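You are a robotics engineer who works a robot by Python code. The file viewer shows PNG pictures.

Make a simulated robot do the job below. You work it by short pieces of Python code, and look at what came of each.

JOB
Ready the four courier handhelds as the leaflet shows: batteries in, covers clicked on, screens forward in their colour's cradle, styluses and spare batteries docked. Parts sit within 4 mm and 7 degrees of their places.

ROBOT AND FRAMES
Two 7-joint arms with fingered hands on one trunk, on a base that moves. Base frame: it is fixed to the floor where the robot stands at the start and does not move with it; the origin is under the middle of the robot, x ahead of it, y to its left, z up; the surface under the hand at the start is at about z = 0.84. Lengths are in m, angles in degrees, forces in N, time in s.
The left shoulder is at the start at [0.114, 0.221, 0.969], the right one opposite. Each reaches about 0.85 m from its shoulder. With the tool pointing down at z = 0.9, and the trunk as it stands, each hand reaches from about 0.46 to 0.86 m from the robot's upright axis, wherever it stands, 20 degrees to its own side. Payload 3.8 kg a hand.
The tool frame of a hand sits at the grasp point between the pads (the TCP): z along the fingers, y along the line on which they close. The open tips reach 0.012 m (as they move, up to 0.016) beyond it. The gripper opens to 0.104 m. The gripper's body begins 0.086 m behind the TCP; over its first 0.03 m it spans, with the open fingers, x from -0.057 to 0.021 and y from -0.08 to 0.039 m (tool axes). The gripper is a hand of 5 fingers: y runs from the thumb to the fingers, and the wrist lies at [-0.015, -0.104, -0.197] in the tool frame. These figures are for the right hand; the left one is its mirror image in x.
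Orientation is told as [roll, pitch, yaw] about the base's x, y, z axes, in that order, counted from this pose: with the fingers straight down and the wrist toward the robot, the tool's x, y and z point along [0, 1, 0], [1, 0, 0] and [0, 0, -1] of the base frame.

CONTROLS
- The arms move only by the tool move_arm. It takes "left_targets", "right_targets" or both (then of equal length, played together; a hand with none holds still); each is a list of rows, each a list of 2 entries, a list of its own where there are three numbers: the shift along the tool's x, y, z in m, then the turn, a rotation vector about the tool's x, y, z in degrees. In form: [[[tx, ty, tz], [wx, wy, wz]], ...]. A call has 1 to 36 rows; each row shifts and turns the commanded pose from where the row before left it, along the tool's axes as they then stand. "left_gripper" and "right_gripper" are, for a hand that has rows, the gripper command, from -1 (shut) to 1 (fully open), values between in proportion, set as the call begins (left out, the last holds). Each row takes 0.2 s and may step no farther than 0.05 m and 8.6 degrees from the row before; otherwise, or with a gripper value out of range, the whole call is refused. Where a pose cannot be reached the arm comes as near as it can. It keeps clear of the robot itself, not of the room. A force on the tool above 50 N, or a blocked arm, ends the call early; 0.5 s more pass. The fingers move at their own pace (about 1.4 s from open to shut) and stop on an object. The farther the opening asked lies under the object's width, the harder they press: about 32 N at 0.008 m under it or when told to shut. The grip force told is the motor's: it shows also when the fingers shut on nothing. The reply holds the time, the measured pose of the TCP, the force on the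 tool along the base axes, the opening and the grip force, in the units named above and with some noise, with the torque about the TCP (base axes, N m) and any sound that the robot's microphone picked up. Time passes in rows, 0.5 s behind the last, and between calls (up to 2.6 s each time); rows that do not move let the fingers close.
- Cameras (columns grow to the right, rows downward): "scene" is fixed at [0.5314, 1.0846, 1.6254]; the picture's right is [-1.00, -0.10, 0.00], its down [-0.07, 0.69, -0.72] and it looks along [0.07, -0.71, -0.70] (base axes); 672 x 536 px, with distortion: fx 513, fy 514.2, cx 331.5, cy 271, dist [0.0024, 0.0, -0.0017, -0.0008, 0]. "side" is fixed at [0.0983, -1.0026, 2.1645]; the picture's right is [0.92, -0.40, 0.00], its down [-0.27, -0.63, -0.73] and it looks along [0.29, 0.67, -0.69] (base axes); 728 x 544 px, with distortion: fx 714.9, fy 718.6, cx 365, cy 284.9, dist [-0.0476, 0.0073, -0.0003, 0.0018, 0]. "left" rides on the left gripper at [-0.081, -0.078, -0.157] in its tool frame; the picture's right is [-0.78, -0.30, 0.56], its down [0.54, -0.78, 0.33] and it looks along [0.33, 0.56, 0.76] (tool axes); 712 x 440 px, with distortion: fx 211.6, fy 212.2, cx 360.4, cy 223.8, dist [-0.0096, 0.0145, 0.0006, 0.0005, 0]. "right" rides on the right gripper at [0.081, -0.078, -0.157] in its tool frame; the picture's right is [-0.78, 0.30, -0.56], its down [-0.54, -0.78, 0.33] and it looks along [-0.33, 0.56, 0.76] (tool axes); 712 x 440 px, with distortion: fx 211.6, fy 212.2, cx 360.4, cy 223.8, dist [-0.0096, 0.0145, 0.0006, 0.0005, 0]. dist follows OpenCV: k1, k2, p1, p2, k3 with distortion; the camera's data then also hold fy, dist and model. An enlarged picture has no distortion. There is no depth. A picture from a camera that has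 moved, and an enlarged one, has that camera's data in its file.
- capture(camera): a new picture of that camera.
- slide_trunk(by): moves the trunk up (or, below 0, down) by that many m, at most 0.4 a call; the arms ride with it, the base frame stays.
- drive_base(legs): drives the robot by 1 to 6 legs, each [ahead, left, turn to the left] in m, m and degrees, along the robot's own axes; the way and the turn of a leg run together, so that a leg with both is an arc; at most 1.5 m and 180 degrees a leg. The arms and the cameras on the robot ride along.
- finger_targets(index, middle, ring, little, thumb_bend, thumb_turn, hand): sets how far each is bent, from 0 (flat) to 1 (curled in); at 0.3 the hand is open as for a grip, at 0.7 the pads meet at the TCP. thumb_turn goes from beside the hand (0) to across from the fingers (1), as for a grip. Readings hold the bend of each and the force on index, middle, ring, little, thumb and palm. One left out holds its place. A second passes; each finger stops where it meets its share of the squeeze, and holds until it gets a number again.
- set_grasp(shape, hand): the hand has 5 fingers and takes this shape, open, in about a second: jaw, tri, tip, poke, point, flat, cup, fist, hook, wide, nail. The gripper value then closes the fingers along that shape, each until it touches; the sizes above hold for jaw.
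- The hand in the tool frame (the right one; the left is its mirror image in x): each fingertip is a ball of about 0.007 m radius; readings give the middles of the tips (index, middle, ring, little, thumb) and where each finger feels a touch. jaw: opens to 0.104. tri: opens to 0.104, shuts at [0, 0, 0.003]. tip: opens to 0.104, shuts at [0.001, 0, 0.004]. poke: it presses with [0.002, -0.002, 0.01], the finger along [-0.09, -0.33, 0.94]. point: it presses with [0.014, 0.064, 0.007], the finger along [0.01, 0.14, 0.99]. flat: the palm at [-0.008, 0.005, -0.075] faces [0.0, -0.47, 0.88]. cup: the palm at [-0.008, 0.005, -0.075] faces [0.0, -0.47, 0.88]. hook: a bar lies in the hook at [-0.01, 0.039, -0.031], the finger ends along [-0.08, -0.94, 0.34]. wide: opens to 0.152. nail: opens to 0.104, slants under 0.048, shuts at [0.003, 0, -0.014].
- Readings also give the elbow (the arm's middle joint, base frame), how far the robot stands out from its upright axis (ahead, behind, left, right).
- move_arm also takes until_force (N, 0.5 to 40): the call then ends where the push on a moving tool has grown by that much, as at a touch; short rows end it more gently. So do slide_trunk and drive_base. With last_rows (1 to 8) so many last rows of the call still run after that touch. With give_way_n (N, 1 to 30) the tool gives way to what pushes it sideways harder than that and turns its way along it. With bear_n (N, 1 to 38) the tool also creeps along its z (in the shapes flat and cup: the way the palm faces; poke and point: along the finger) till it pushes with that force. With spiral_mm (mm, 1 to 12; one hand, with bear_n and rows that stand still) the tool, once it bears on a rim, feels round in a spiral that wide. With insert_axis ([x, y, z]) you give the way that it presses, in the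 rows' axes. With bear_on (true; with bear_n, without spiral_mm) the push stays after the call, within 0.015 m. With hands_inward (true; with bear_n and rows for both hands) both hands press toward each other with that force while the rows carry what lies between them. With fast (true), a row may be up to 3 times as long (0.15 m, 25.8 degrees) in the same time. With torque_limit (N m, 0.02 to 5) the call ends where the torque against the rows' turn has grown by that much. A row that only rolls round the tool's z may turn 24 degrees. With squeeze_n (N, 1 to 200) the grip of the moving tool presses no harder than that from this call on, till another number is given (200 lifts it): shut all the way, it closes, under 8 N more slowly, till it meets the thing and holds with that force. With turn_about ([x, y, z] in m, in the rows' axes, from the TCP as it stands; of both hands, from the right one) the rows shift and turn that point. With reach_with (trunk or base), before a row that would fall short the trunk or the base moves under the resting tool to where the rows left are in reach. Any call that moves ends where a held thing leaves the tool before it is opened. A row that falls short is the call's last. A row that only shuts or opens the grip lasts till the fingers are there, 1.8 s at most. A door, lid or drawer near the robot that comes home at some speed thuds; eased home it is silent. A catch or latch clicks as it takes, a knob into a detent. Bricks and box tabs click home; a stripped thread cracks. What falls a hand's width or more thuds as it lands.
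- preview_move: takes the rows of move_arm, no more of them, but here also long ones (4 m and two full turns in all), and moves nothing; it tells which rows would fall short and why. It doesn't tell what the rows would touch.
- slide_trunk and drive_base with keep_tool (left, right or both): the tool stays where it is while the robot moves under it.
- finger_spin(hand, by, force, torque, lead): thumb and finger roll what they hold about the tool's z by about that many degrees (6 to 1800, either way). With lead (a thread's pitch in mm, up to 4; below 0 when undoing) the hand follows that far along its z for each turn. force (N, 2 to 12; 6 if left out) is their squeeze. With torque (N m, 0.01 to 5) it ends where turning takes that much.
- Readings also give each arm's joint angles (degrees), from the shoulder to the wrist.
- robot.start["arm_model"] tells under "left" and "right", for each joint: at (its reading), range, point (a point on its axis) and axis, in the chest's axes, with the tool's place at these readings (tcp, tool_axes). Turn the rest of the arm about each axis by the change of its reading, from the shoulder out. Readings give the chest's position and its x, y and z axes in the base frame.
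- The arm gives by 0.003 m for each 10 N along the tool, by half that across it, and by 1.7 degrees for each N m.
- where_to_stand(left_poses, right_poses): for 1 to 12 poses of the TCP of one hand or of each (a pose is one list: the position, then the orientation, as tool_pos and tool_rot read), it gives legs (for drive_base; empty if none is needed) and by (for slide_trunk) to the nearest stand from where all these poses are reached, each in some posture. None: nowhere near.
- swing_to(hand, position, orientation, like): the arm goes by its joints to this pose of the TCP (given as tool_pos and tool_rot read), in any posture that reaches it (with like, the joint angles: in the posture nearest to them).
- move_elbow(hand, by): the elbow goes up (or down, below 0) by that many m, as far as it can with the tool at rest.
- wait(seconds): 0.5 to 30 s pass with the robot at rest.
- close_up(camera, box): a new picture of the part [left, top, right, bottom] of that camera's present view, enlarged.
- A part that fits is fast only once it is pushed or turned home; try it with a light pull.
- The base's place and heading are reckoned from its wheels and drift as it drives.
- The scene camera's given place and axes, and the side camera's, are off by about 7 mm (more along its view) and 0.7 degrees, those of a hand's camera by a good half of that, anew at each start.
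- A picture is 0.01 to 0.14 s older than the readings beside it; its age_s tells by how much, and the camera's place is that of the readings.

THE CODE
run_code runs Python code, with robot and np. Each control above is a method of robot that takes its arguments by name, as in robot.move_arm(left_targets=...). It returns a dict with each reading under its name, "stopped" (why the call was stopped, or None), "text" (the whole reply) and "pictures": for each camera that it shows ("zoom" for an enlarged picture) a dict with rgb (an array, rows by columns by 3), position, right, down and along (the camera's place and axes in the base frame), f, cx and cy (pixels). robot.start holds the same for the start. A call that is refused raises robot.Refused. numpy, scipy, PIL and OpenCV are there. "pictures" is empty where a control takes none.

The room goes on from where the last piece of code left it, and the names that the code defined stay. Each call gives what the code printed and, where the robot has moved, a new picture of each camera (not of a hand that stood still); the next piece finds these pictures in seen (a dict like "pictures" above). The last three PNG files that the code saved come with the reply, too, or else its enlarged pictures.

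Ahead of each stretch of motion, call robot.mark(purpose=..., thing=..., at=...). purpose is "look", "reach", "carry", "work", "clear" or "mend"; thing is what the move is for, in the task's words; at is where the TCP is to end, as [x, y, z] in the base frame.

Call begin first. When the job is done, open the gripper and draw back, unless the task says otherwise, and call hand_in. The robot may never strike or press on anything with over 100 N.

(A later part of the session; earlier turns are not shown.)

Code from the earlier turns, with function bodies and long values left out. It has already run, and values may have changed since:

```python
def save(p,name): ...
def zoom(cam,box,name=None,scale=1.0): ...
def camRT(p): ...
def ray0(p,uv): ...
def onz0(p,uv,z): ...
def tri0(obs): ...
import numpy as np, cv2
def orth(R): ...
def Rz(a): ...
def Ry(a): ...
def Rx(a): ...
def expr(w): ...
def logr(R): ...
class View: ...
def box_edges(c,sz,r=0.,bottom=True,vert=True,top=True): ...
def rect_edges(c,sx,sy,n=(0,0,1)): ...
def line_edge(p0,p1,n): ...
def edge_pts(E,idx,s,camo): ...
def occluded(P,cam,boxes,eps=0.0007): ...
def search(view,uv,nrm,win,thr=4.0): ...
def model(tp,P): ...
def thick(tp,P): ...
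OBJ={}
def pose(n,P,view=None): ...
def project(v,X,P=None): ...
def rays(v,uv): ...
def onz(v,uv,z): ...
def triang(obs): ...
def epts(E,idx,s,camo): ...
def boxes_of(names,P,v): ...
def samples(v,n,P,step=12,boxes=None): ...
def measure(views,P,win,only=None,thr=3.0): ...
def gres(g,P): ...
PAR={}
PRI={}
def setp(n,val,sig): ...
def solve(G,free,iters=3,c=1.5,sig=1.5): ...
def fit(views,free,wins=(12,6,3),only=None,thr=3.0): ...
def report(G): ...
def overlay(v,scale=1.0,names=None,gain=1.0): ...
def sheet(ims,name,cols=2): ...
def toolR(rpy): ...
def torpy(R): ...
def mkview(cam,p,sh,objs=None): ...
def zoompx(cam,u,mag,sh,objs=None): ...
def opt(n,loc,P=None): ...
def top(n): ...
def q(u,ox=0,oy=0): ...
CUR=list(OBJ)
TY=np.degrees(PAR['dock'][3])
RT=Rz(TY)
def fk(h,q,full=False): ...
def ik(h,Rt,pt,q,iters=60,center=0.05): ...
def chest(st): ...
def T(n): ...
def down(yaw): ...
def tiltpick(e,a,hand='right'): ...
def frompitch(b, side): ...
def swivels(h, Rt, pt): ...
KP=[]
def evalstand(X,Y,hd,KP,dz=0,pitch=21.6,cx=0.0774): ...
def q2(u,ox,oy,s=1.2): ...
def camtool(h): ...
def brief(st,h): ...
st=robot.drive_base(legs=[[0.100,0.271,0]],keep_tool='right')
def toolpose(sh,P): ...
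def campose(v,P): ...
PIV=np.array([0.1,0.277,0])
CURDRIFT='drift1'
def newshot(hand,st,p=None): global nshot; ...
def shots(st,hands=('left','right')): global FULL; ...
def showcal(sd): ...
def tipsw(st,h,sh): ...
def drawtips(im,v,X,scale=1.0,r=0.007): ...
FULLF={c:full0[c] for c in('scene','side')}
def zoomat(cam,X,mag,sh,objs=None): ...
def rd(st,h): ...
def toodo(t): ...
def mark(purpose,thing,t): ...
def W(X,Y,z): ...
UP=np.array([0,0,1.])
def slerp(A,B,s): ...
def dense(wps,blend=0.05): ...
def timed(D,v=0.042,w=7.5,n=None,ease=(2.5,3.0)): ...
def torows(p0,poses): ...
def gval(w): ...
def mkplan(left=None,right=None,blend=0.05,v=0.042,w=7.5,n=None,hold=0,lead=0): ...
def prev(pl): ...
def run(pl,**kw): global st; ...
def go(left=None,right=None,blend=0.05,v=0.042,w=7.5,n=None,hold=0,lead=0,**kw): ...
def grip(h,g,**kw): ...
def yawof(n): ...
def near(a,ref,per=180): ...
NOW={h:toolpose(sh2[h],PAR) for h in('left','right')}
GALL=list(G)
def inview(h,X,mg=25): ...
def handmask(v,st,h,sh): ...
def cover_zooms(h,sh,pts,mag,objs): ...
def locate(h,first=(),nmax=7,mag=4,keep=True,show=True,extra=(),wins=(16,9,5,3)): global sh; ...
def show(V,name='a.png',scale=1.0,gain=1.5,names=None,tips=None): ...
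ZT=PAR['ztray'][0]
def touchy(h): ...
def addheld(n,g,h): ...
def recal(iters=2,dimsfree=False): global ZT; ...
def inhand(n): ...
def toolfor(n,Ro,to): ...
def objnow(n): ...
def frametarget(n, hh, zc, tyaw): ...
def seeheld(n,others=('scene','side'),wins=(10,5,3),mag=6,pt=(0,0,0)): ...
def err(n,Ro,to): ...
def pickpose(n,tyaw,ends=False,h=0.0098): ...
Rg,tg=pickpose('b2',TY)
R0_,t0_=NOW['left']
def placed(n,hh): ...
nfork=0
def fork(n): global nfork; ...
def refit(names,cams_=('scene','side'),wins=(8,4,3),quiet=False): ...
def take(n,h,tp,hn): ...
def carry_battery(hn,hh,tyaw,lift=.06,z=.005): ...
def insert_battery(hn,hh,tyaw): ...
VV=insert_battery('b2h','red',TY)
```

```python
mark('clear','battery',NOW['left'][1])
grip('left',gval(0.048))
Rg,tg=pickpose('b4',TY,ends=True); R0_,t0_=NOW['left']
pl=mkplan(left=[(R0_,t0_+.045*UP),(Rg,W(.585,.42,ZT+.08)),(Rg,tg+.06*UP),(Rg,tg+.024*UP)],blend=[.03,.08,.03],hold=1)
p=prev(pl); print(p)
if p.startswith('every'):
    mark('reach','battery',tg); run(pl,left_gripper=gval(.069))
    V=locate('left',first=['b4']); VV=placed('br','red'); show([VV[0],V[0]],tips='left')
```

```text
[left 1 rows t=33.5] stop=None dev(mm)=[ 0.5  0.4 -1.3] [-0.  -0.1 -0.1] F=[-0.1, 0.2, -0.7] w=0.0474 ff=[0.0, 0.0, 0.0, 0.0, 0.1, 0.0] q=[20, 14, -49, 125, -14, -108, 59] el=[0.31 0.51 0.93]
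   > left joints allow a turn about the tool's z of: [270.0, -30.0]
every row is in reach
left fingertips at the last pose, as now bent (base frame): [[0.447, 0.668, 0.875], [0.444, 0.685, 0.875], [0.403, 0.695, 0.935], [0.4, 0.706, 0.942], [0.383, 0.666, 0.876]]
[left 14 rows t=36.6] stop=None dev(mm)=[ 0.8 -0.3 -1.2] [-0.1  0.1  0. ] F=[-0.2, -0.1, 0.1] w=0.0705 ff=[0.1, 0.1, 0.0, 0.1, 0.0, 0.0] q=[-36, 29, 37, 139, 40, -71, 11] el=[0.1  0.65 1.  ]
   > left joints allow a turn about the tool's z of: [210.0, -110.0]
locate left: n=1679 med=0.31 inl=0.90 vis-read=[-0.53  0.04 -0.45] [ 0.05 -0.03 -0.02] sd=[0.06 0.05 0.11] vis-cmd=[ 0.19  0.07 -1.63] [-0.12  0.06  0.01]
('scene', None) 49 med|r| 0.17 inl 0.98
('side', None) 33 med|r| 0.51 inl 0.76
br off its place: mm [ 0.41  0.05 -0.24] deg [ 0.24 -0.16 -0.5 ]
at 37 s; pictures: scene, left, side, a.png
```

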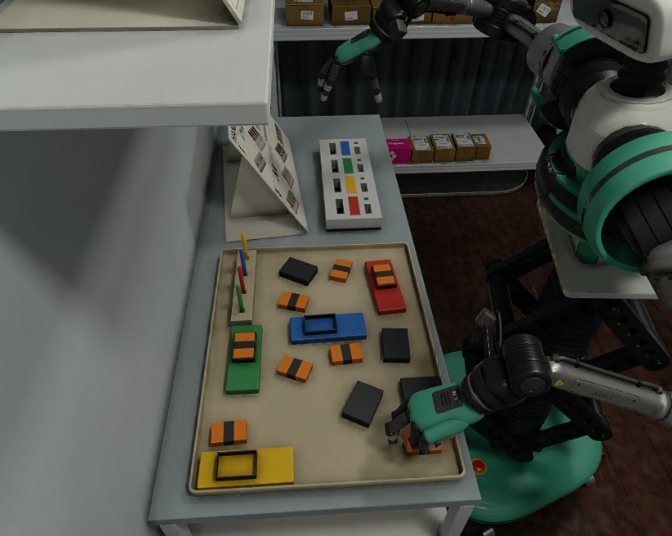

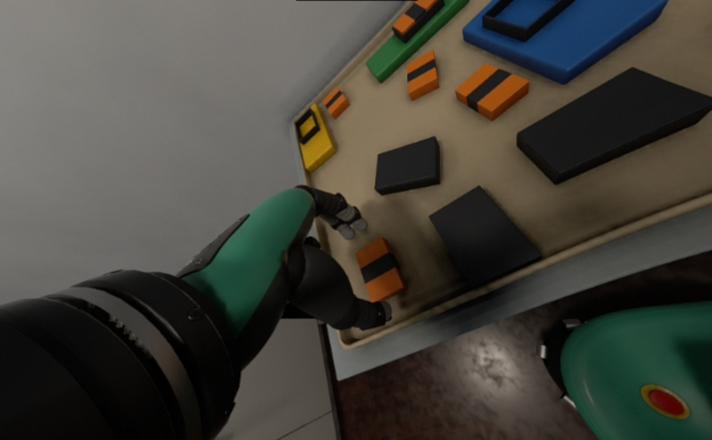

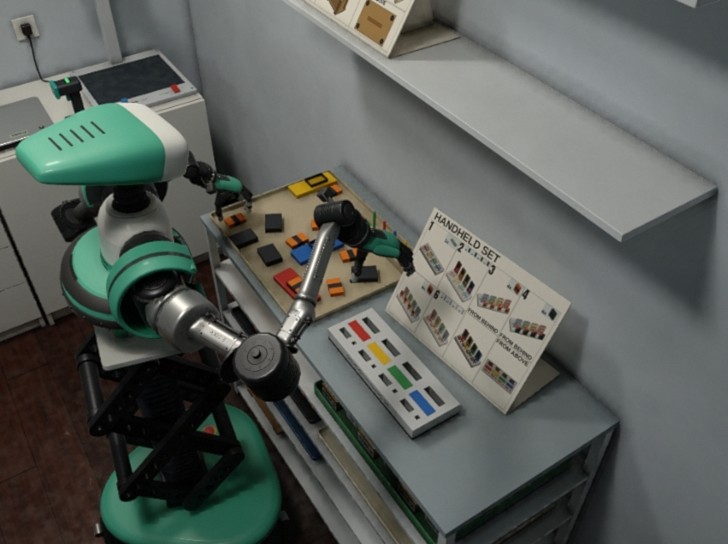

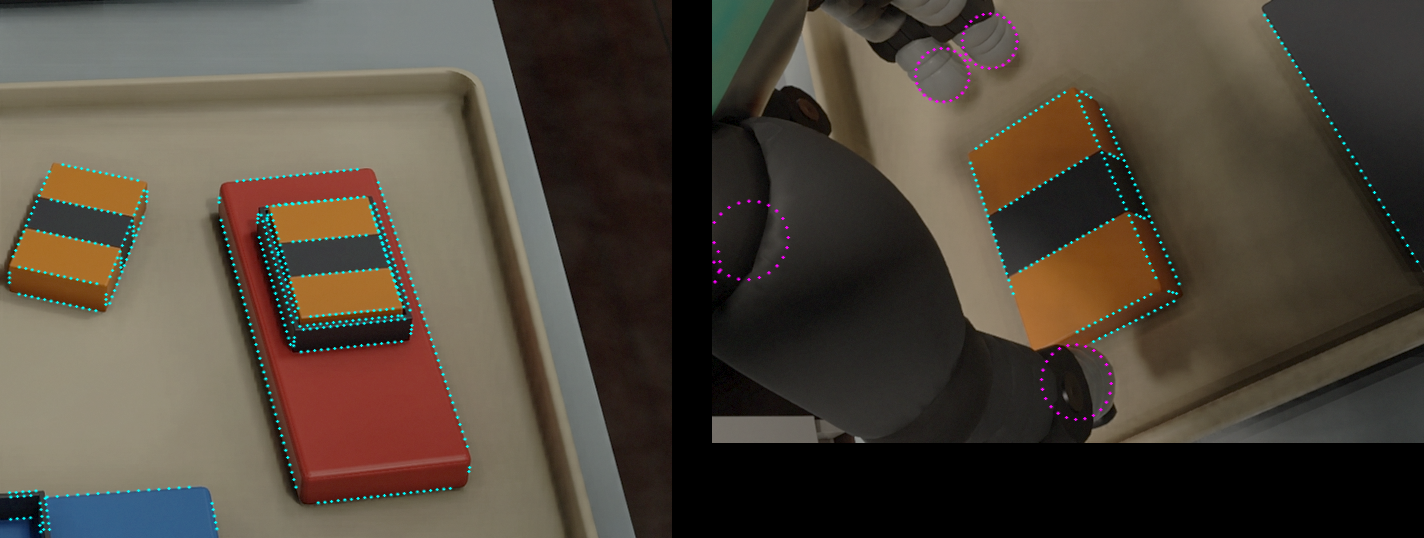

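```python
def ycen(h):
    f=np.array(st[h+'_fingertips']); return (f[:2,1].mean()+f[4,1])/2
refit(['red','br'],('scene','side'))
go(left=[(Rg,tg+W(.001,0,0))],v=0.012,left_gripper=gval(.064))
grip('left',-1); print(st['left_fingertips'])
take('b4','left','bat','b4h'); PAR['b4h'][1]=ycen('left')
VV=carry_battery('b4h','blue',TY); show(VV)
```

```text
refit red change (mm, mrad) [ 0.21 -0.1   0.43] sd [0.05 0.07 1.4 ]
refit br change (mm, mrad) [ 0.11  0.    0.06 -0.65 -0.06  1.05] sd [ 0.12  0.11  0.11 10.17  5.84  6.48]
[left 5 rows t=37.9] stop=None dev(mm)=[ 0.4 -0.6  1.1] [-0.1  0.1  0. ] F=[-0.2, -0.1, 0.0] w=0.0646 ff=[0.0, 0.0, 0.0, 0.1, 0.0, 0.1] q=[-37, 28, 34, 137, 37, -67, 10] el=[0.09 0.64 0.99]
   > left joints allow a turn about the tool's z of: [210.0, -110.0]
[left 1 rows t=39.0] stop=None dev(mm)=[ 0.4 -0.5  1. ] [-0.1  0.1  0. ] F=[0.0, 0.2, 0.3] w=0.0516 ff=[2.1, 3.0, 0.0, 0.0, 5.3, 0.0] q=[-37, 28, 34, 137, 37, -67, 10] el=[0.09 0.64 0.99]
   > left joints allow a turn about the tool's z of: [210.0, -110.0]
[[-0.0088, 0.0321, 0.0044], [0.0079, 0.0319, 0.0041], [0.025, -0.0066, -0.0569], [0.036, -0.0084, -0.0625], [-0.0002, -0.0348, 0.0033]]
every row is in reach
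[left 13 rows t=41.8] stop=None dev(mm)=[ 1.   0.1 -0.8] [-0.1  0.2  0.2] F=[0.1, -0.4, -1.2] w=0.0492 ff=[4.8, 6.4, 0.0, 0.0, 11.2, 0.0] q=[25, 29, -26, 115, 11, -90, 43] el=[0.35 0.58 0.96]
   > left joints allow a turn about the tool's z of: [220.0, -70.0]
locate left: n=1232 med=0.27 inl=0.95 vis-read=[-0.59  0.02  0.27] [-0.05  0.04 -0.04] sd=[0.03 0.04 0.05] vis-cmd=[ 0.12 -0.24  0.49] [-0.06  0.12  0.24]
('left', 's25l') 121 med|r| 0.34 inl 0.88
('scene', None) 35 med|r| 0.43 inl 0.94
in hand [ 0.13 -1.14  6.54] [1.51 0.33 0.08] sd [0.06 0.07 0.13] [0.52 0.29 0.15] change [0.13 0.26 0.28] [1.51 0.33 0.08]
part-target in target axes: mm [-0.32  0.14  0.21] deg [1.55 0.21 0.32]
at 42 s; pictures: scene, left, side, a.png
```

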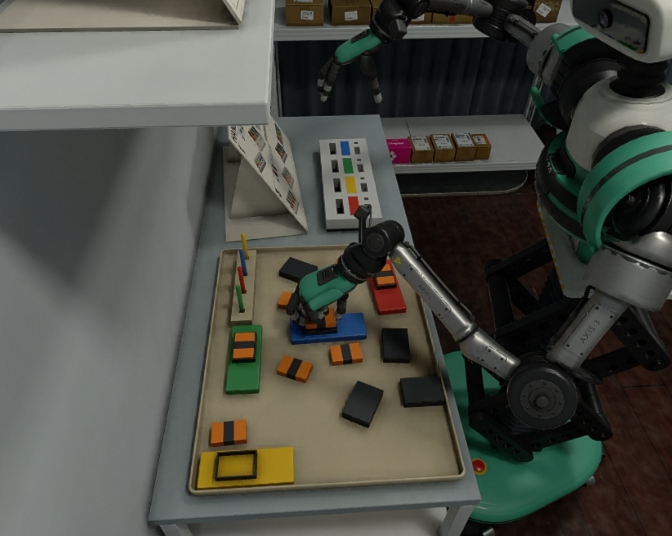

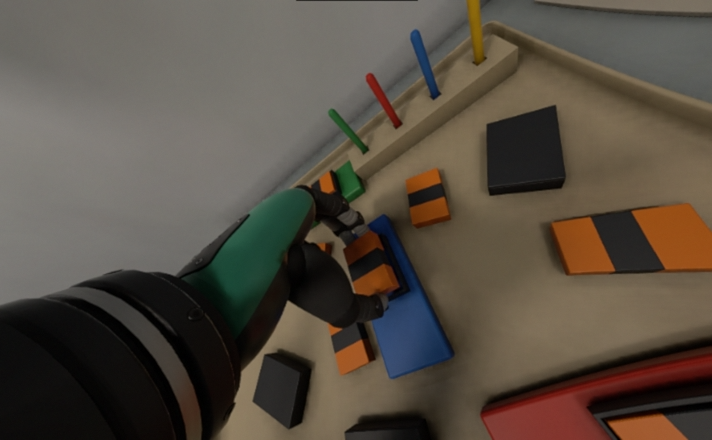

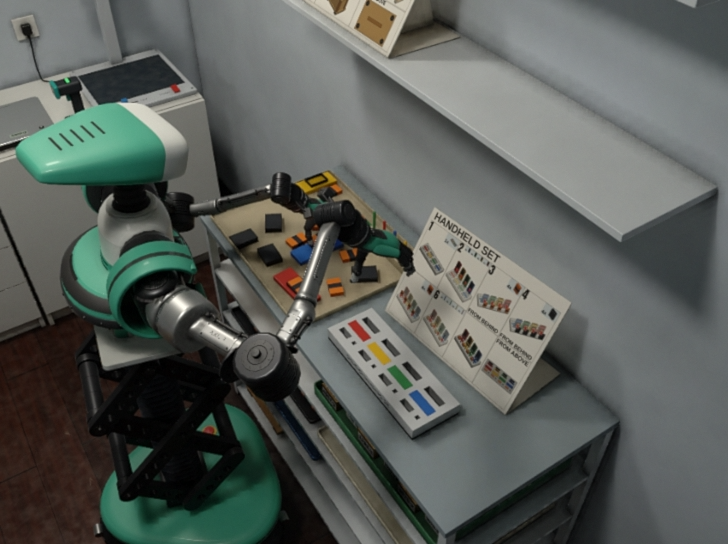

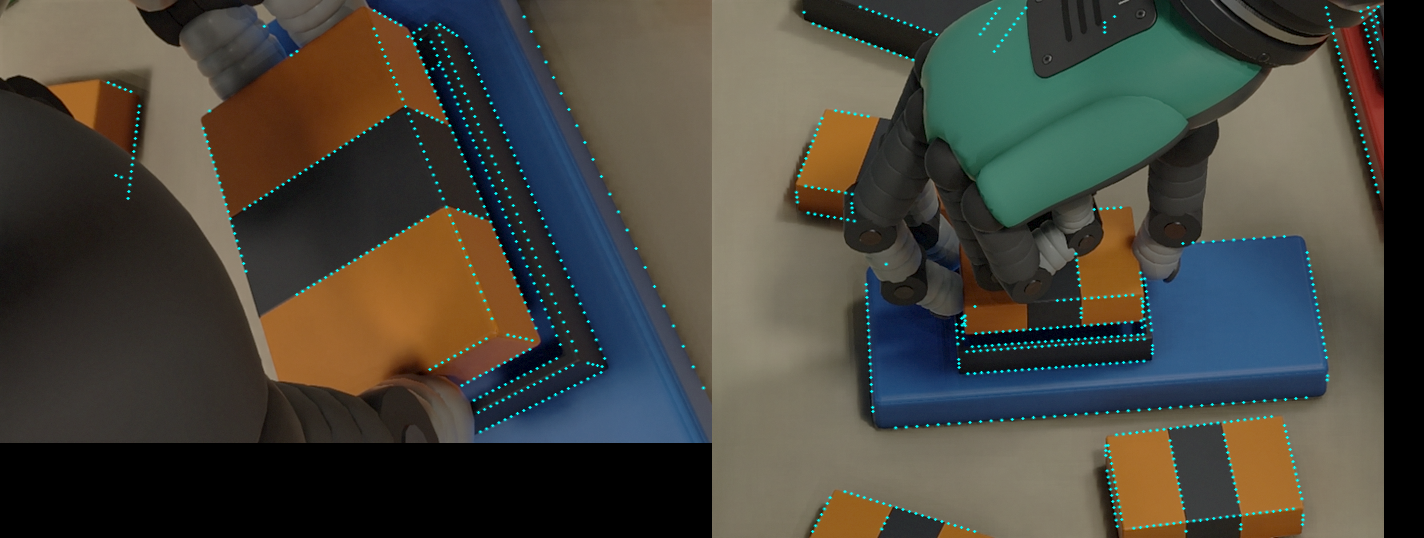

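```python
def drawpts(im,v,X,scale=1.0,col=(255,0,0)):
    for u in project(v,X):
        if abs(u).max()<5000: cv2.circle(im,tuple(np.round(((u+.5)*scale-.5)*16).astype(int)),14,col,-1,cv2.LINE_AA,4)
    return im
def lineW(X0,Y0,X1,Y1,z,n=40): return np.array([W(X0+(X1-X0)*s,Y0+(Y1-Y0)*s,z) for s in np.linspace(0,1,n)])
v=zoomat('scene',W(.87,.57,ZT),6,sh); v2=zoomat('left',W(.87,.25,ZT),6,sh); v3=zoomat('right',W(.87,.2,ZT),6,sh)
ims=[]
for vv,(y0,y1) in((v,(.5,.62)),(v2,(.15,.3)),(v3,(.15,.3))):
    im=overlay(vv,1.5,gain=1.6)
    drawpts(im,vv,lineW(.880,y0,.880,y1,ZT),1.5,(255,0,0)); drawpts(im,vv,lineW(.880,y0,.880,y1,ZT+.013),1.5,(0,255,0)); drawpts(im,vv,lineW(.886,y0,.886,y1,ZT+.013),1.5,(0,0,255)); ims.append(im)
vv=VV[1]; im=overlay(vv,1.5,gain=1.8,names=['blue']); Rt,tt=NOW['left']; tp=np.array(st['left_fingertips'][1])
for dy in(0,.005,.01,.015,.02,.025):
    drawpts(im,vv,np.array([tt+Rt@(tp+[0,dy,dz]) for dz in np.arange(.01,-.0351,-.005)]),1.5,(255,255,0))
ims.append(drawtips(im,vv,tipsw(st,'left',sh)[1:2],1.5))
sheet(ims,'a.png'); print(T('b1'),T('yellow'))
```

```text
(array([0.8301, 0.5549, 0.8507]), np.float64(-176.38585956729548)) (array([0.7982, 0.617 , 0.8519]), np.float64(0.2826441274370488))
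at 42 s; pictures: none, as the robot has not moved
```

View /workdir/runs/start0/a.png

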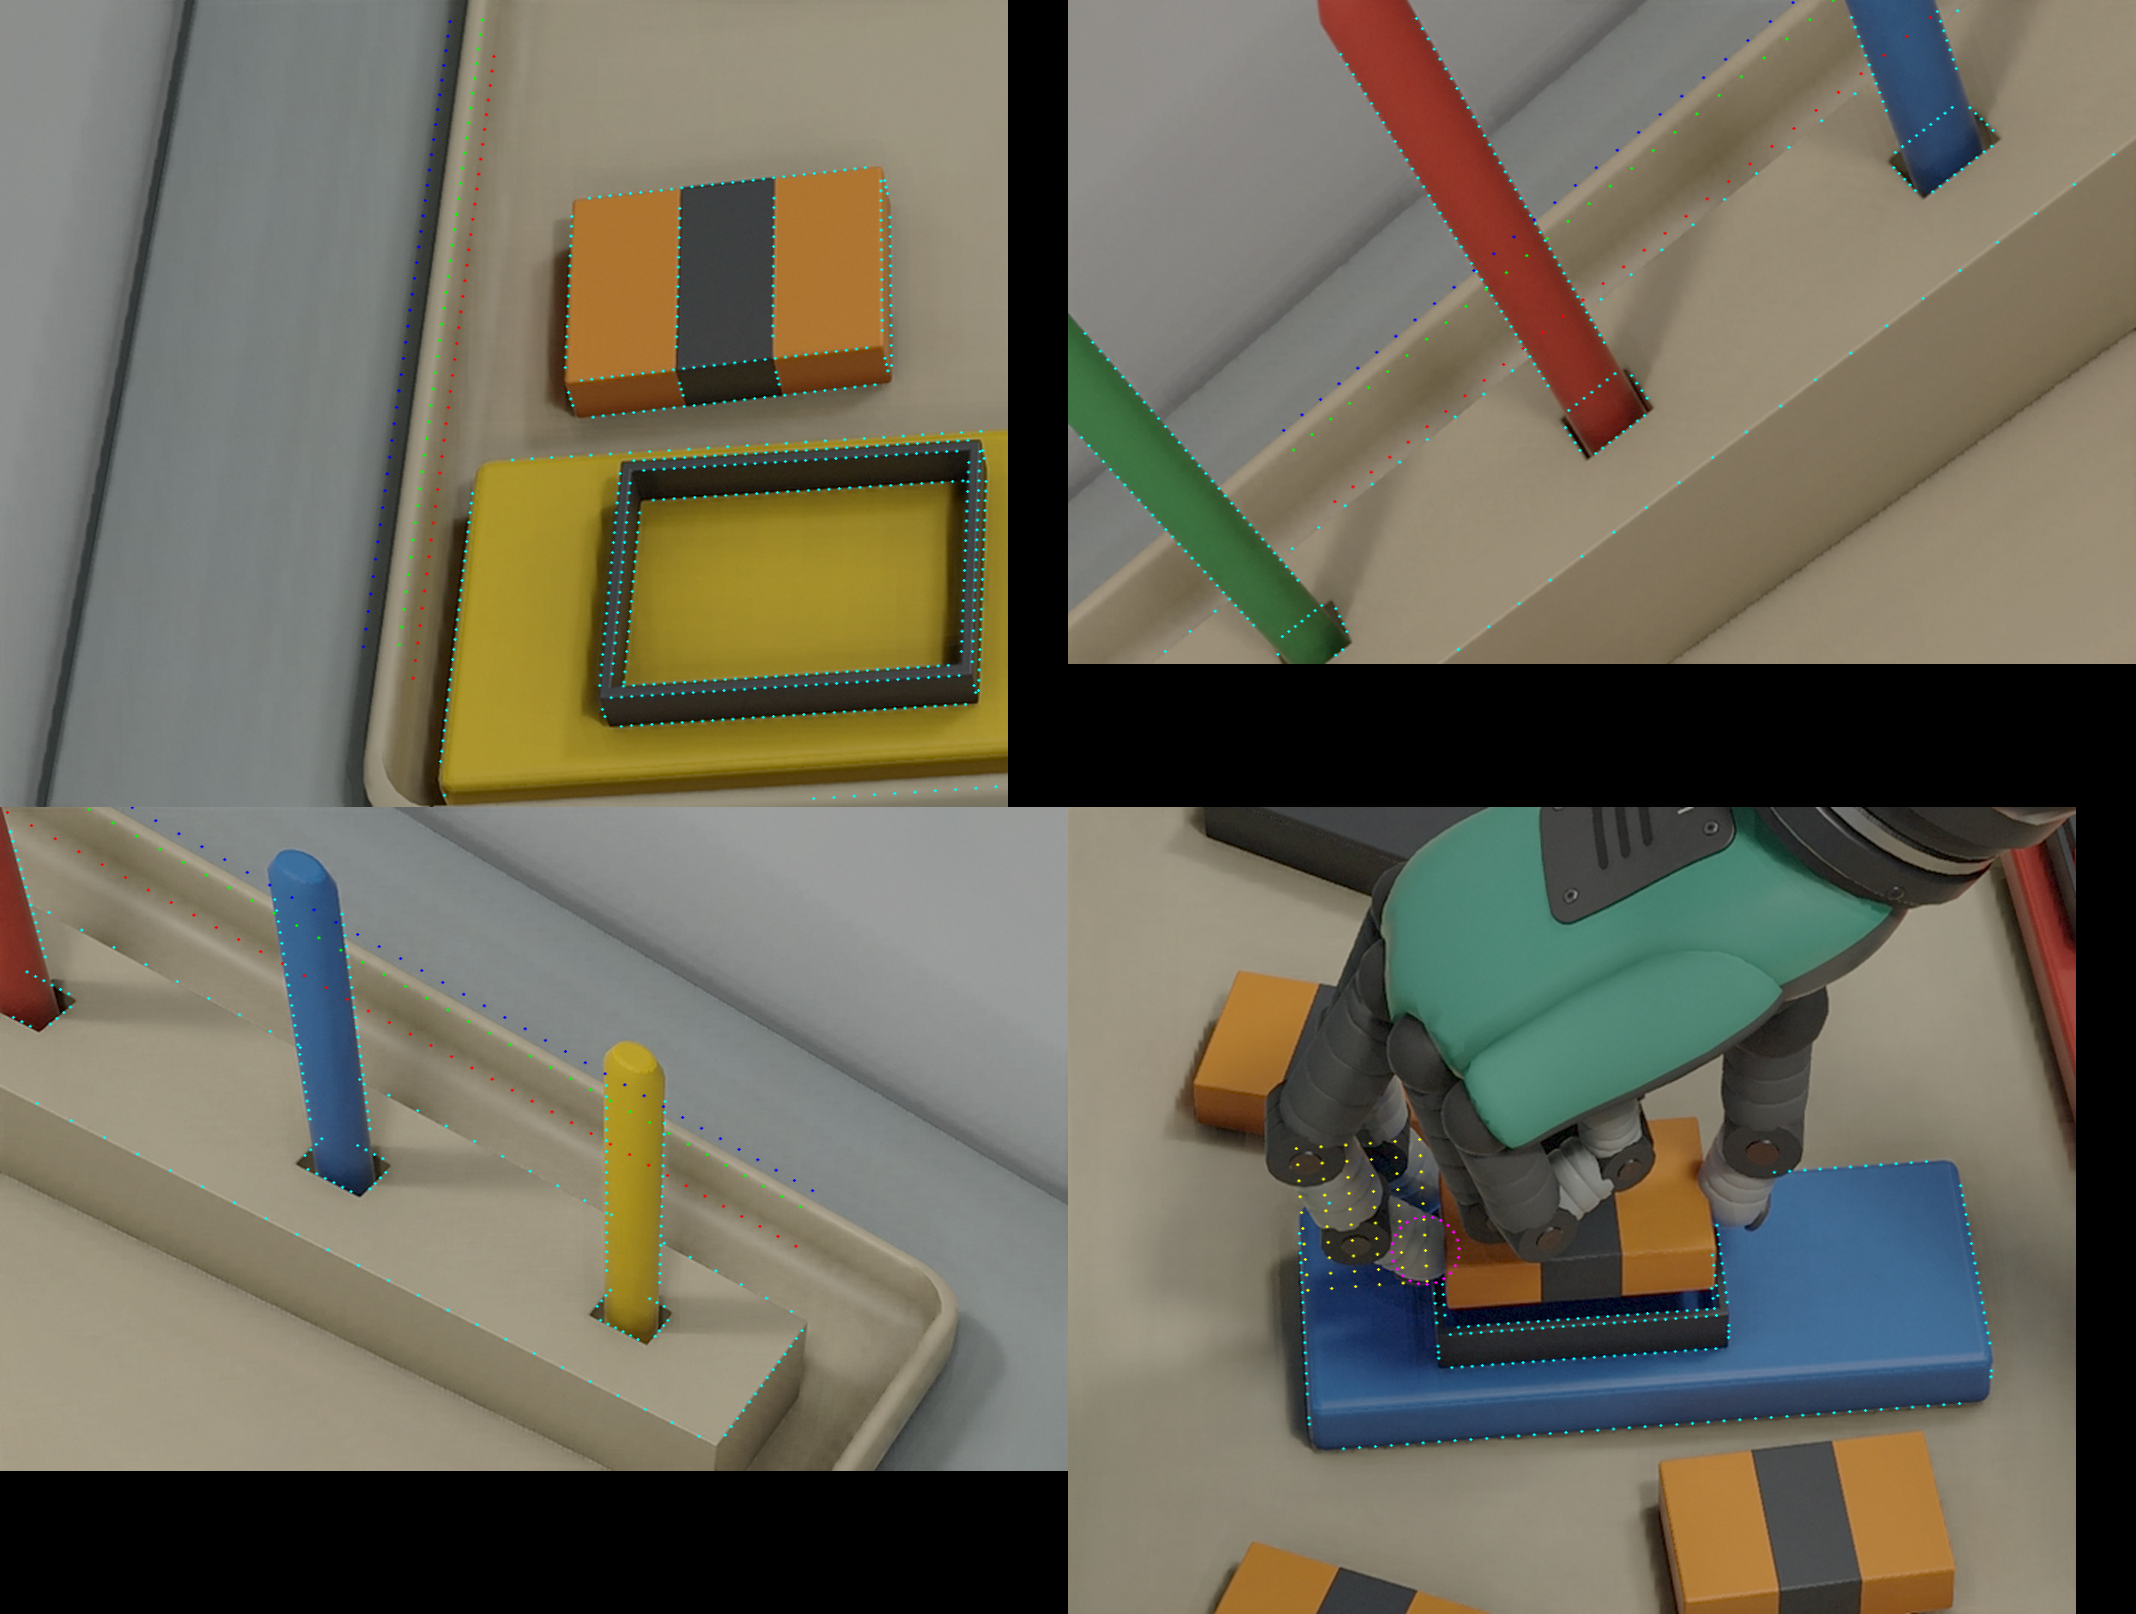

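```python
KP3=[]
for b in('b1','b5','b6','b7','b8'):
    t,y=T(b); y=(y+90)%180-90; KP3.append(('right',f'{b} e{y:.0f}',tiltpick(y,45),t))
KP3+=[k for k in KP if k[1] in('spare0','spare3','styh0','styh3','sy','sg')]
for st_,kw in(((.145,.25,-9.4),dict(dz=.113,pitch=13,cx=.036)),((.145,.42,-9.4),dict(dz=.2195,pitch=5,cx=-.005)),((.145,.42,0),dict(dz=.2195,pitch=5,cx=-.005)),((.145,.48,0),dict(dz=.2195,pitch=5,cx=-.005)),((.145,.42,-9.4),dict(dz=.113,pitch=13,cx=.036))):
    print(st_,kw); print(' | '.join(evalstand(*st_,KP3,**kw)))
```

```text
(0.145, 0.25, -9.4) {'dz': 0.113, 'pitch': 13, 'cx': 0.036}
b1 e4:-- | b5 e-23:m7 j71 e0.98 | b6 e5:m25 j103 e0.90 | b7 e-16:m35 j101 e0.90 | b8 e70:m27 j85 e0.96 | spare0:-- | styh0:m5 j139 e1.06 | spare3:m4 j140 e0.82 | styh3:m34 j107 e1.02 | sy:m33 j65 e1.08 | sg:m7 j39 e1.11
(0.145, 0.42, -9.4) {'dz': 0.2195, 'pitch': 5, 'cx': -0.005}
b1 e4:-- | b5 e-23:m34 j83 e1.01 | b6 e5:m39 j105 e0.97 | b7 e-16:m51 j93 e0.99 | b8 e70:m3 j49 e1.06 | spare0:m13 j131 e0.93 | styh0:m28 j116 e1.15 | spare3:m46 j98 e0.98 | styh3:m52 j54 e1.18 | sy:m43 j55 e1.12 | sg:m29 j52 e1.13
(0.145, 0.42, 0) {'dz': 0.2195, 'pitch': 5, 'cx': -0.005}
b1 e4:m14 j29 e1.08 | b5 e-23:m45 j92 e1.00 | b6 e5:m32 j112 e0.96 | b7 e-16:m42 j102 e0.98 | b8 e70:m8 j64 e1.04 | spare0:m7 j137 e0.94 | styh0:m22 j122 e1.04 | spare3:m42 j102 e0.95 | styh3:m43 j62 e1.21 | sy:m46 j70 e1.10 | sg:m42 j68 e1.11
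(0.145, 0.48, 0) {'dz': 0.2195, 'pitch': 5, 'cx': -0.005}
b1 e4:m27 j46 e1.06 | b5 e-23:m46 j98 e0.99 | b6 e5:m29 j115 e0.95 | b7 e-16:m43 j101 e0.98 | b8 e70:m0 j54 e1.06 | spare0:m12 j132 e0.94 | styh0:m32 j112 e1.04 | spare3:m55 j89 e0.97 | styh3:m24 j26 e1.15 | sy:m48 j66 e1.11 | sg:m43 j71 e1.10
(0.145, 0.42, -9.4) {'dz': 0.113, 'pitch': 13, 'cx': 0.036}
b1 e4:m12 j48 e1.00 | b5 e-23:m34 j102 e0.91 | b6 e5:m22 j122 e0.92 | b7 e-16:m32 j112 e0.93 | b8 e70:m17 j77 e1.01 | spare0:-- | styh0:m22 j122 e1.00 | spare3:m32 j112 e0.91 | styh3:m38 j64 e1.07 | sy:m38 j70 e1.06 | sg:m36 j67 e1.07
at 42 s; pictures: none, as the robot has not moved
```

```python
VV=insert_battery('b4h','blue',TY)
Ro,to=frametarget('b4h','blue',0.018,TY); d=objnow('b4h')[1]-to
if d[2]<-0.002 and not st['stopped']:
    mark('clear','battery',NOW['left'][1]); grip('left',gval(0.066))
    Rg,tg=pickpose('b5',TY+70); R0_,t0_=NOW['left']
    pl=mkplan(left=[(R0_,t0_+.04*UP),(Rg,tg+.06*UP),(Rg,tg+.024*UP)],blend=.03,hold=1)
    p=prev(pl); print(p)
    if p.startswith('every'):
        mark('reach','battery',tg); run(pl)
        V=locate('left',first=['b5']); VV=placed('bb','blue'); show([VV[0],V[0]],tips='left')
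else: show(VV)
```

```text
[left 7 rows t=43.4] stop=None dev(mm)=[ 0.3 -0.1  0.1] [ 0.2 -0.4 -0.2] F=[0.2, -0.4, 1.0] w=0.0492 ff=[4.7, 8.4, 0.1, 0.1, 11.3, 0.0] q=[25, 29, -28, 114, 10, -90, 43] el=[0.35 0.58 0.96]
   > left joints allow a turn about the tool's z of: [220.0, -70.0]
locate left: n=1201 med=0.31 inl=0.95 vis-read=[-0.76  0.09 -0.24] [-0.07 -0.02 -0.  ] sd=[0.03 0.03 0.05] vis-cmd=[-0.31  0.7   0.69] [ 0.04 -0.07  0.06]
('left', 's27l') 106 med|r| 0.34 inl 0.82
('scene', None) 23 med|r| 0.38 inl 0.91
in hand [ 0.14 -1.23  6.35] [1.91 0.43 0.11] sd [0.09 0.09 0.19] [0.55 0.33 0.17] change [ 0.01 -0.08 -0.19] [0.4  0.11 0.03]
part-target in target axes: mm [-0.05 -0.63 -2.59] deg [ 0.29  0.61 -0.12]
[left 1 rows t=44.9] stop=None dev(mm)=[-0.3  0.2  0. ] [-0.1  0.2 -0.1] F=[0.5, 0.1, -0.2] w=0.0662 ff=[0.1, 0.1, 0.1, 0.0, 0.0, 0.1] q=[25, 29, -28, 114, 10, -90, 43] el=[0.35 0.58 0.96]
   > left joints allow a turn about the tool's z of: [220.0, -70.0]
every row is in reach
left fingertips at the last pose, as now bent (base frame): [[0.659, 0.59, 0.876], [0.641, 0.595, 0.876], [0.615, 0.554, 0.937], [0.603, 0.557, 0.944], [0.63, 0.514, 0.877]]
[left 14 rows t=48.2] stop=None dev(mm)=[-0.4  0.4 -1.4] [-0.3  0.5 -0.1] F=[0.0, 1.2, -0.1] w=0.0654 ff=[0.1, 0.0, 0.0, 0.0, 0.1, 0.0] q=[35, 10, -16, 89, -21, -112, 77] el=[0.39 0.48 0.96]
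   > left joints allow a turn about the tool's z of: [230.0, -100.0]
locate left: n=1641 med=0.43 inl=0.89 vis-read=[-0.23 -0.49 -0.  ] [ 0.04 -0.05 -0.04] sd=[0.02 0.02 0.03] vis-cmd=[-0.3   0.   -1.36] [-0.34  0.4  -0.08]
('scene', None) 18 med|r| 0.75 inl 0.72
('side', None) 17 med|r| 1.26 inl 0.47
('left', 's29l') 143 med|r| 0.31 inl 0.96
bb off its place: mm [-0.07  0.13 -0.11] deg [-0.06  0.28 -0.25]
at 48 s; pictures: scene, left, side, a.png
```

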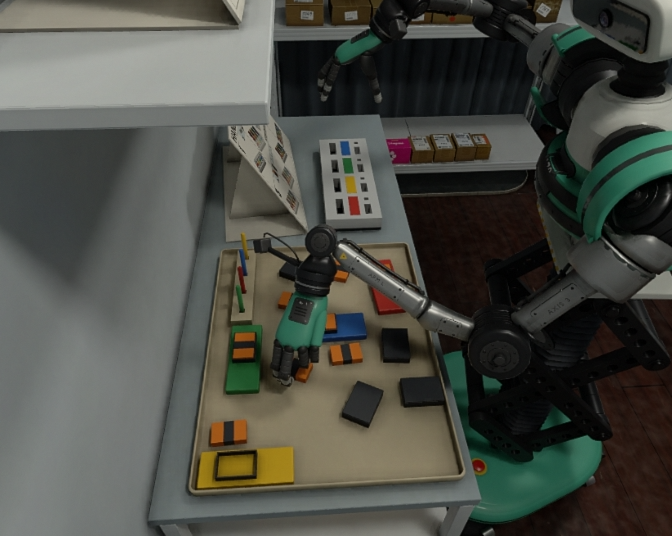

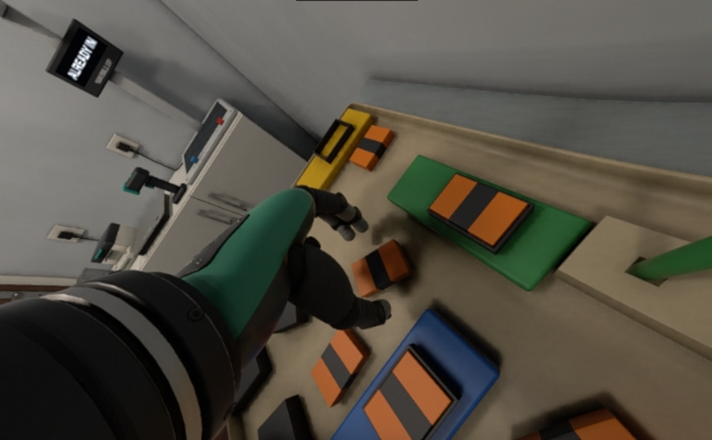

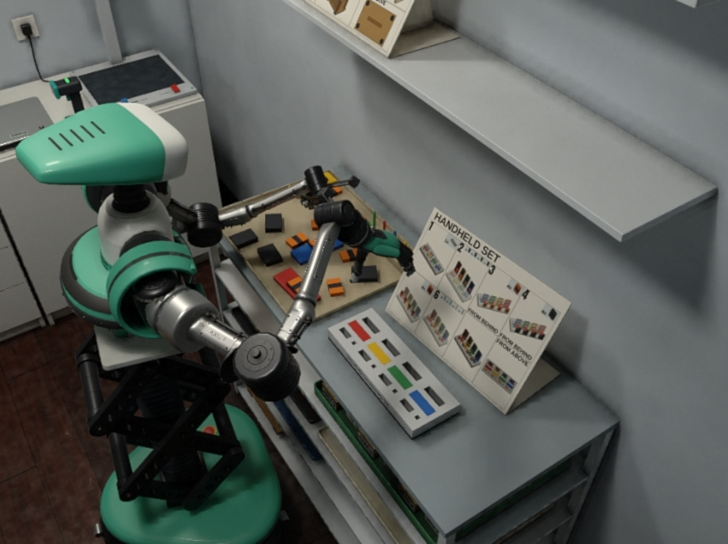

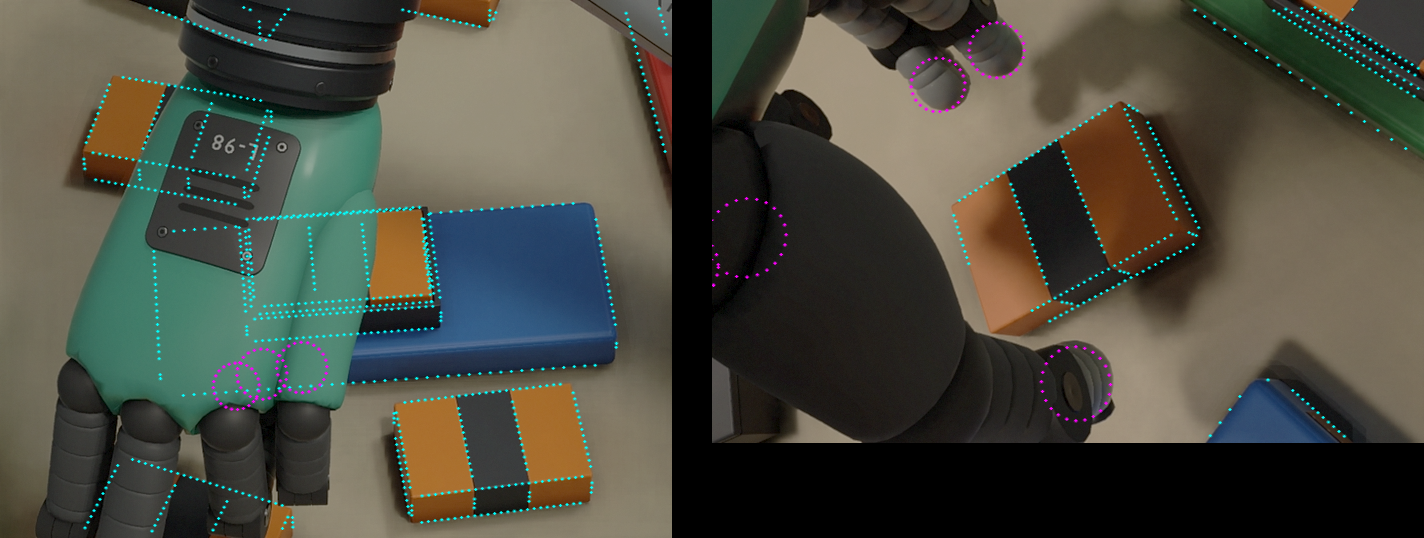

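```python
GALL[:]=[g for g in GALL if g['n']!='b3h']
sd=recal(); NOW['left']=toolpose(sh['left'],PAR)
refit(['blue','bb'],('scene','left'))
def simq(h,poses):
    Rc,tc=chest(st); e=PAR[CURDRIFT]; Q=Rz(np.degrees(e[2])); Rc=Q@Rc; tc=Q@(tc-PIV)+PIV+np.array([e[0],e[1],0])
    q=np.radians(st[h+'_joint angles']); out=[]
    for R,t in poses:
        q,er,mg,P=ik(h,Rc.T@R,Rc.T@(t-tc),q,iters=14,center=0.02); out.append((np.degrees(q),er,mg,(Rc@P[3]+tc)@RT,(Rc@P[5]+tc)@RT))
    return out
def simprint(h,poses,step=2):
    o=simq(h,poses)
    for i in list(range(0,len(o)-1,step))+[len(o)-1]: q,er,mg,el,wr=o[i]; print(i,np.round(q).astype(int),'err %.4f mg %.0f'%(er,mg),'el',np.round(el,2),'wr',np.round(wr,2))
Rg,tg=pickpose('b5',TY+70)
go(left=[(Rg,tg)],v=0.014,left_gripper=gval(.052))
grip('left',-1); print(st['left_fingertips'])
take('b5','left','bat','b5h'); PAR['b5h'][1]=ycen('left')
Ro,to=frametarget('b5h','yellow',0.023,TY+90); Rt,tt=toolfor('b5h',Ro,to); R0_,t0_=NOW['left']
pl=mkplan(left=[(R0_,t0_+.06*UP),(Rt,tt+.035*UP),(Rt,tt)],blend=[.035,.03],hold=2); simprint('left',pl['left']); print(prev(pl))
```

```text
ztray [843.4737] [1.4603]
cam_scene [ 7.1798 -4.7509  5.5156] [-0.1609 -0.0333 -0.5351] [0.8512 1.1006 1.0737] [0.0125 0.0458 0.0439]
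cam_side [ 0.8962 -2.855   4.7589] [-0.0997  0.3525  0.0622] [1.695  1.2341 1.1705] [0.0178 0.0469 0.0442]
cam_left [-2.5229 -0.4985 -2.6591] [ 0.1464  0.0203 -0.3077] [0.8622 0.5847 1.1323] [0.0334 0.0253 0.0416]
cam_right [-1.8697 -3.377   9.7115] [0.1182 0.1738 0.1801] [0.9508 0.7167 1.2171] [0.0558 0.0594 0.0588]
drift1 [-0.0009 -0.0039 -0.0036] [0.0003 0.0004 0.0007]
refit blue change (mm, mrad) [ 0.05 -0.02  0.11] sd [0.03 0.02 0.63]
refit bb change (mm, mrad) [  0.48   0.19   1.16  22.53 -12.52 -11.01] sd [0.15 0.05 0.24 5.73 3.94 1.96]
[left 4 rows t=49.5] stop=None dev(mm)=[-1.2 -0.1  0. ] [ 0.2 -0.   0.3] F=[1.0, -0.2, 0.6] w=0.0517 ff=[0.0, 0.0, 0.0, 0.1, 0.1, 0.0] q=[33, 10, -17, 88, -22, -109, 79] el=[0.38 0.48 0.96]
   > left joints allow a turn about the tool's z of: [220.0, -90.0]
[left 1 rows t=50.8] stop=None dev(mm)=[-1.4 -0.1  0. ] [ 0.2 -0.   0.3] F=[0.1, 0.1, 1.7] w=0.0314 ff=[3.1, 3.6, 0.0, 0.0, 7.0, 0.0] q=[33, 10, -17, 88, -22, -109, 79] el=[0.38 0.48 0.96]
   > left joints allow a turn about the tool's z of: [220.0, -90.0]
[[-0.0079, 0.0215, 0.0038], [0.0085, 0.0218, 0.0045], [0.025, -0.0058, -0.0568], [0.0379, -0.0076, -0.0629], [0.0, -0.0251, 0.0031]]
0 [  34    9  -15   89  -23 -110   77] err 0.0000 mg 5 el [0.38 0.47 0.96] wr [0.67 0.35 1.07]
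2 [  39    8   -9   87  -28 -113   71] err 0.0000 mg 2 el [0.4  0.47 0.98] wr [0.69 0.38 1.12]
4 [  47    9    0   73  -32 -108   72] err 0.0000 mg 7 el [0.43 0.47 1.01] wr [0.74 0.44 1.12]
6 [  59   12    6   51  -35 -100   78] err 0.0000 mg 15 el [0.47 0.49 1.06] wr [0.79 0.51 1.11]
8 [ 59  12   8  45 -37 -95  80] err 0.0000 mg 20 el [0.47 0.49 1.06] wr [0.8  0.51 1.09]
10 [ 59  11   9  45 -38 -95  80] err 0.0000 mg 20 el [0.47 0.48 1.06] wr [0.8  0.51 1.09]
every row is in reach
left fingertips at the last pose, as now bent (base frame): [[0.702, 0.772, 0.886], [0.687, 0.77, 0.886], [0.675, 0.738, 0.947], [0.663, 0.735, 0.953], [0.703, 0.725, 0.887]]
at 51 s; pictures: scene, left, side, 302_zoom.png, 303_zoom.png, 304_zoom.png
```

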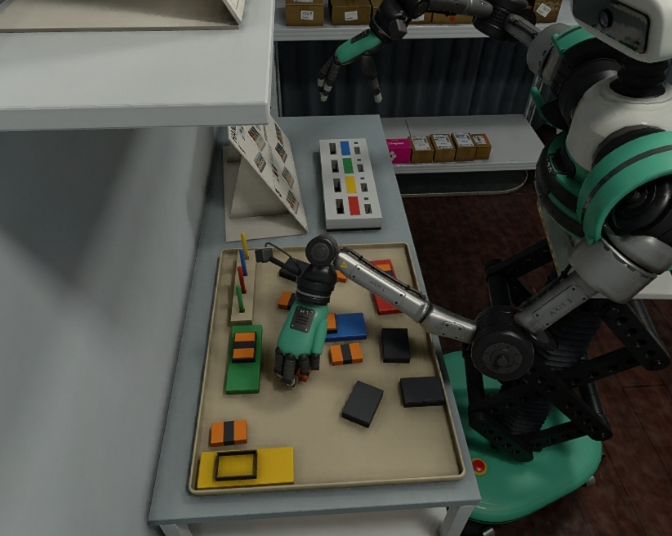

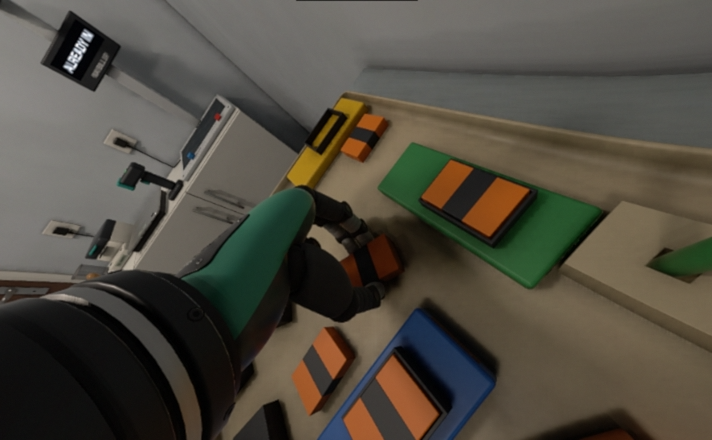

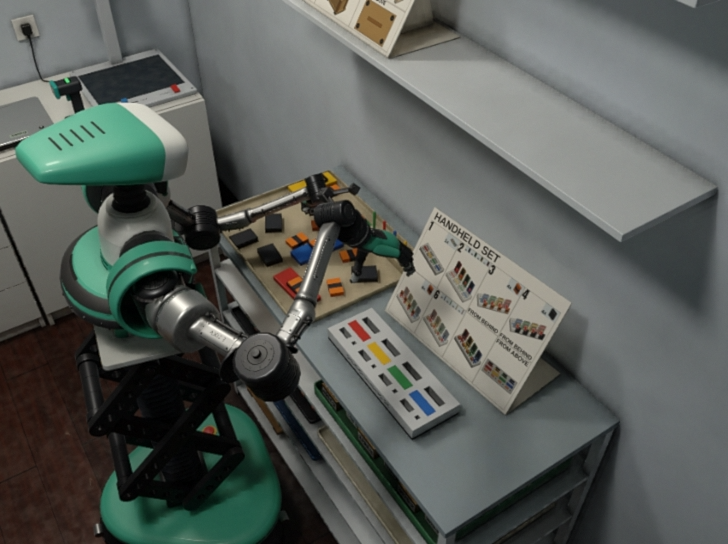

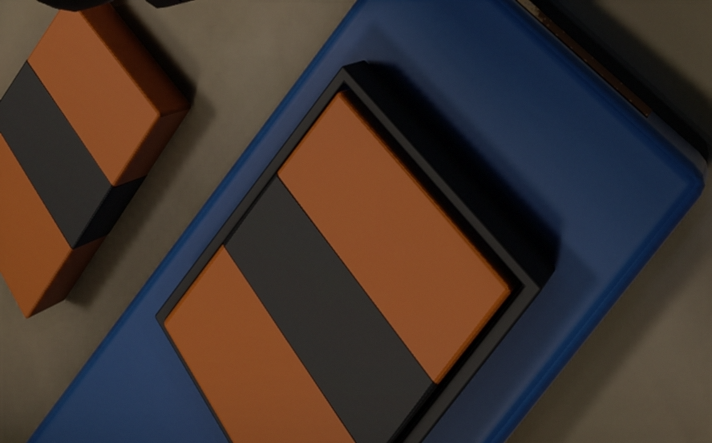

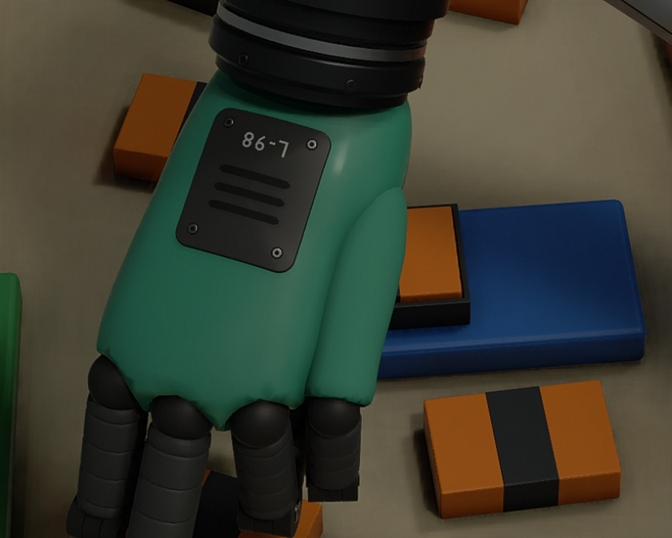

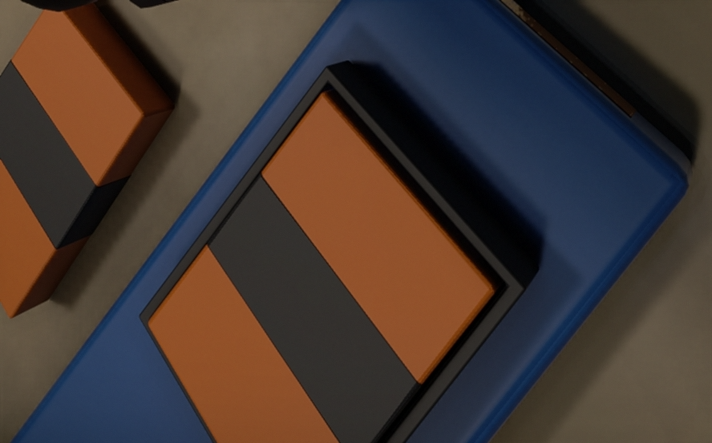

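```python
sh=shots(st); Rt,tt=NOW['left']; Xc=tt+Rt@np.array([-.085,-.085,-.168])
va=zoomat('scene',Xc,6,sh); vb=zoomat('side',Xc,6,sh); ims=[]
for v in(va,vb):
    im=overlay(v,1.0,gain=1.8,names=['dock'])
    th=np.linspace(0,2*np.pi,40); ims.append(drawtips(im,v,[Xc],1.0,r=.025))
sheet(ims,'a.png')
print(onz(FULLF['scene'],[(148,519)],ZT-.004)@RT, onz(v2,[(0,0)],ZT)@RT)
```

```text
[[0.9385 0.6795 0.8395]] [[1.087  0.3043 0.8435]]
at 51 s; pictures: a.png
```

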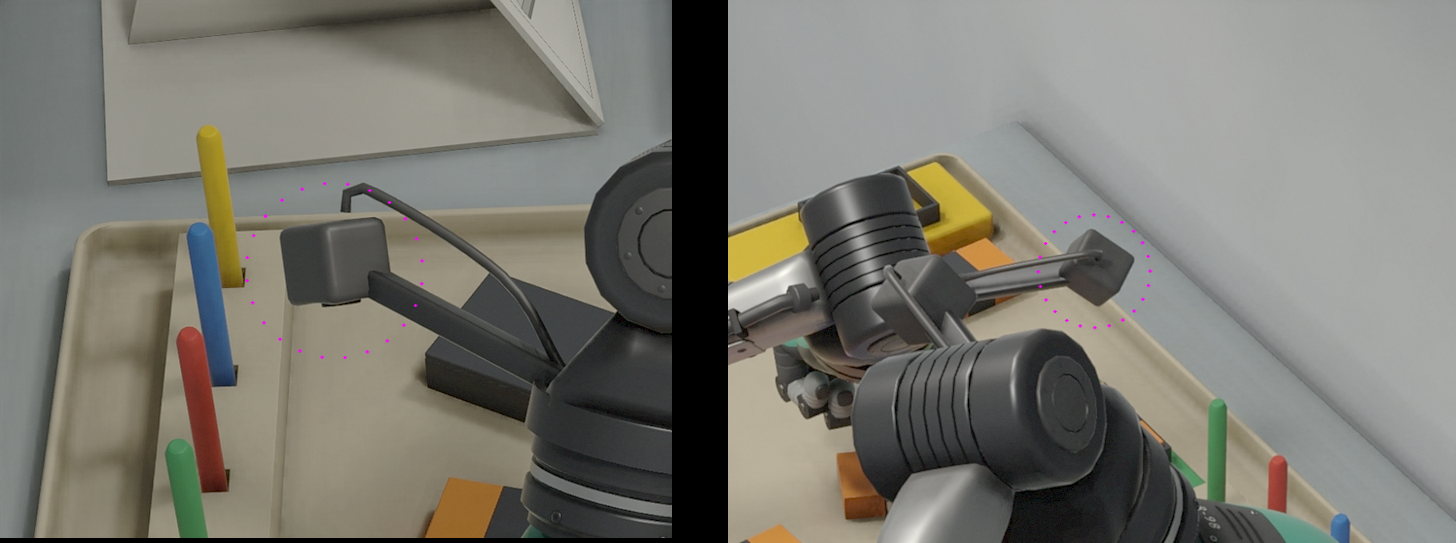

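```python
VV=carry_battery('b5h','yellow',TY+90); show(VV)
```

```text
every row is in reach
[left 11 rows t=53.5] stop=None dev(mm)=[-0.9 -0.6  0.7] [ 0.4  0.2 -0.1] F=[-0.3, 0.6, -1.2] w=0.0292 ff=[5.5, 5.9, 0.1, 0.1, 11.4, 0.0] q=[59, 17, -4, 45, -24, -98, 84] el=[0.47 0.51 1.06]
   > left joints allow a turn about the tool's z of: [150.0, -10.0]
locate left: n=353 med=0.31 inl=0.92 vis-read=[-0.36  0.42 -0.99] [ 0.03  0.01 -0.03] sd=[0.14 0.11 0.25] vis-cmd=[-0.79 -0.04  0.13] [0.35 0.18 0.05]
('left', 's33l') 95 med|r| 0.16 inl 0.85
('scene', None) 6 med|r| 0.12 inl 1.00
in hand [-0.61 -1.48  6.26] [ 1.26 -0.64  0.68] sd [0.09 0.1  0.21] [0.72 0.34 0.18] change [-0.61  0.24  0.  ] [ 1.26 -0.64  0.68]
part-target in target axes: mm [ 0.19 -0.38  0.11] deg [ 0.89 -0.76  0.74]
at 53 s; pictures: scene, left, side, a.png
```

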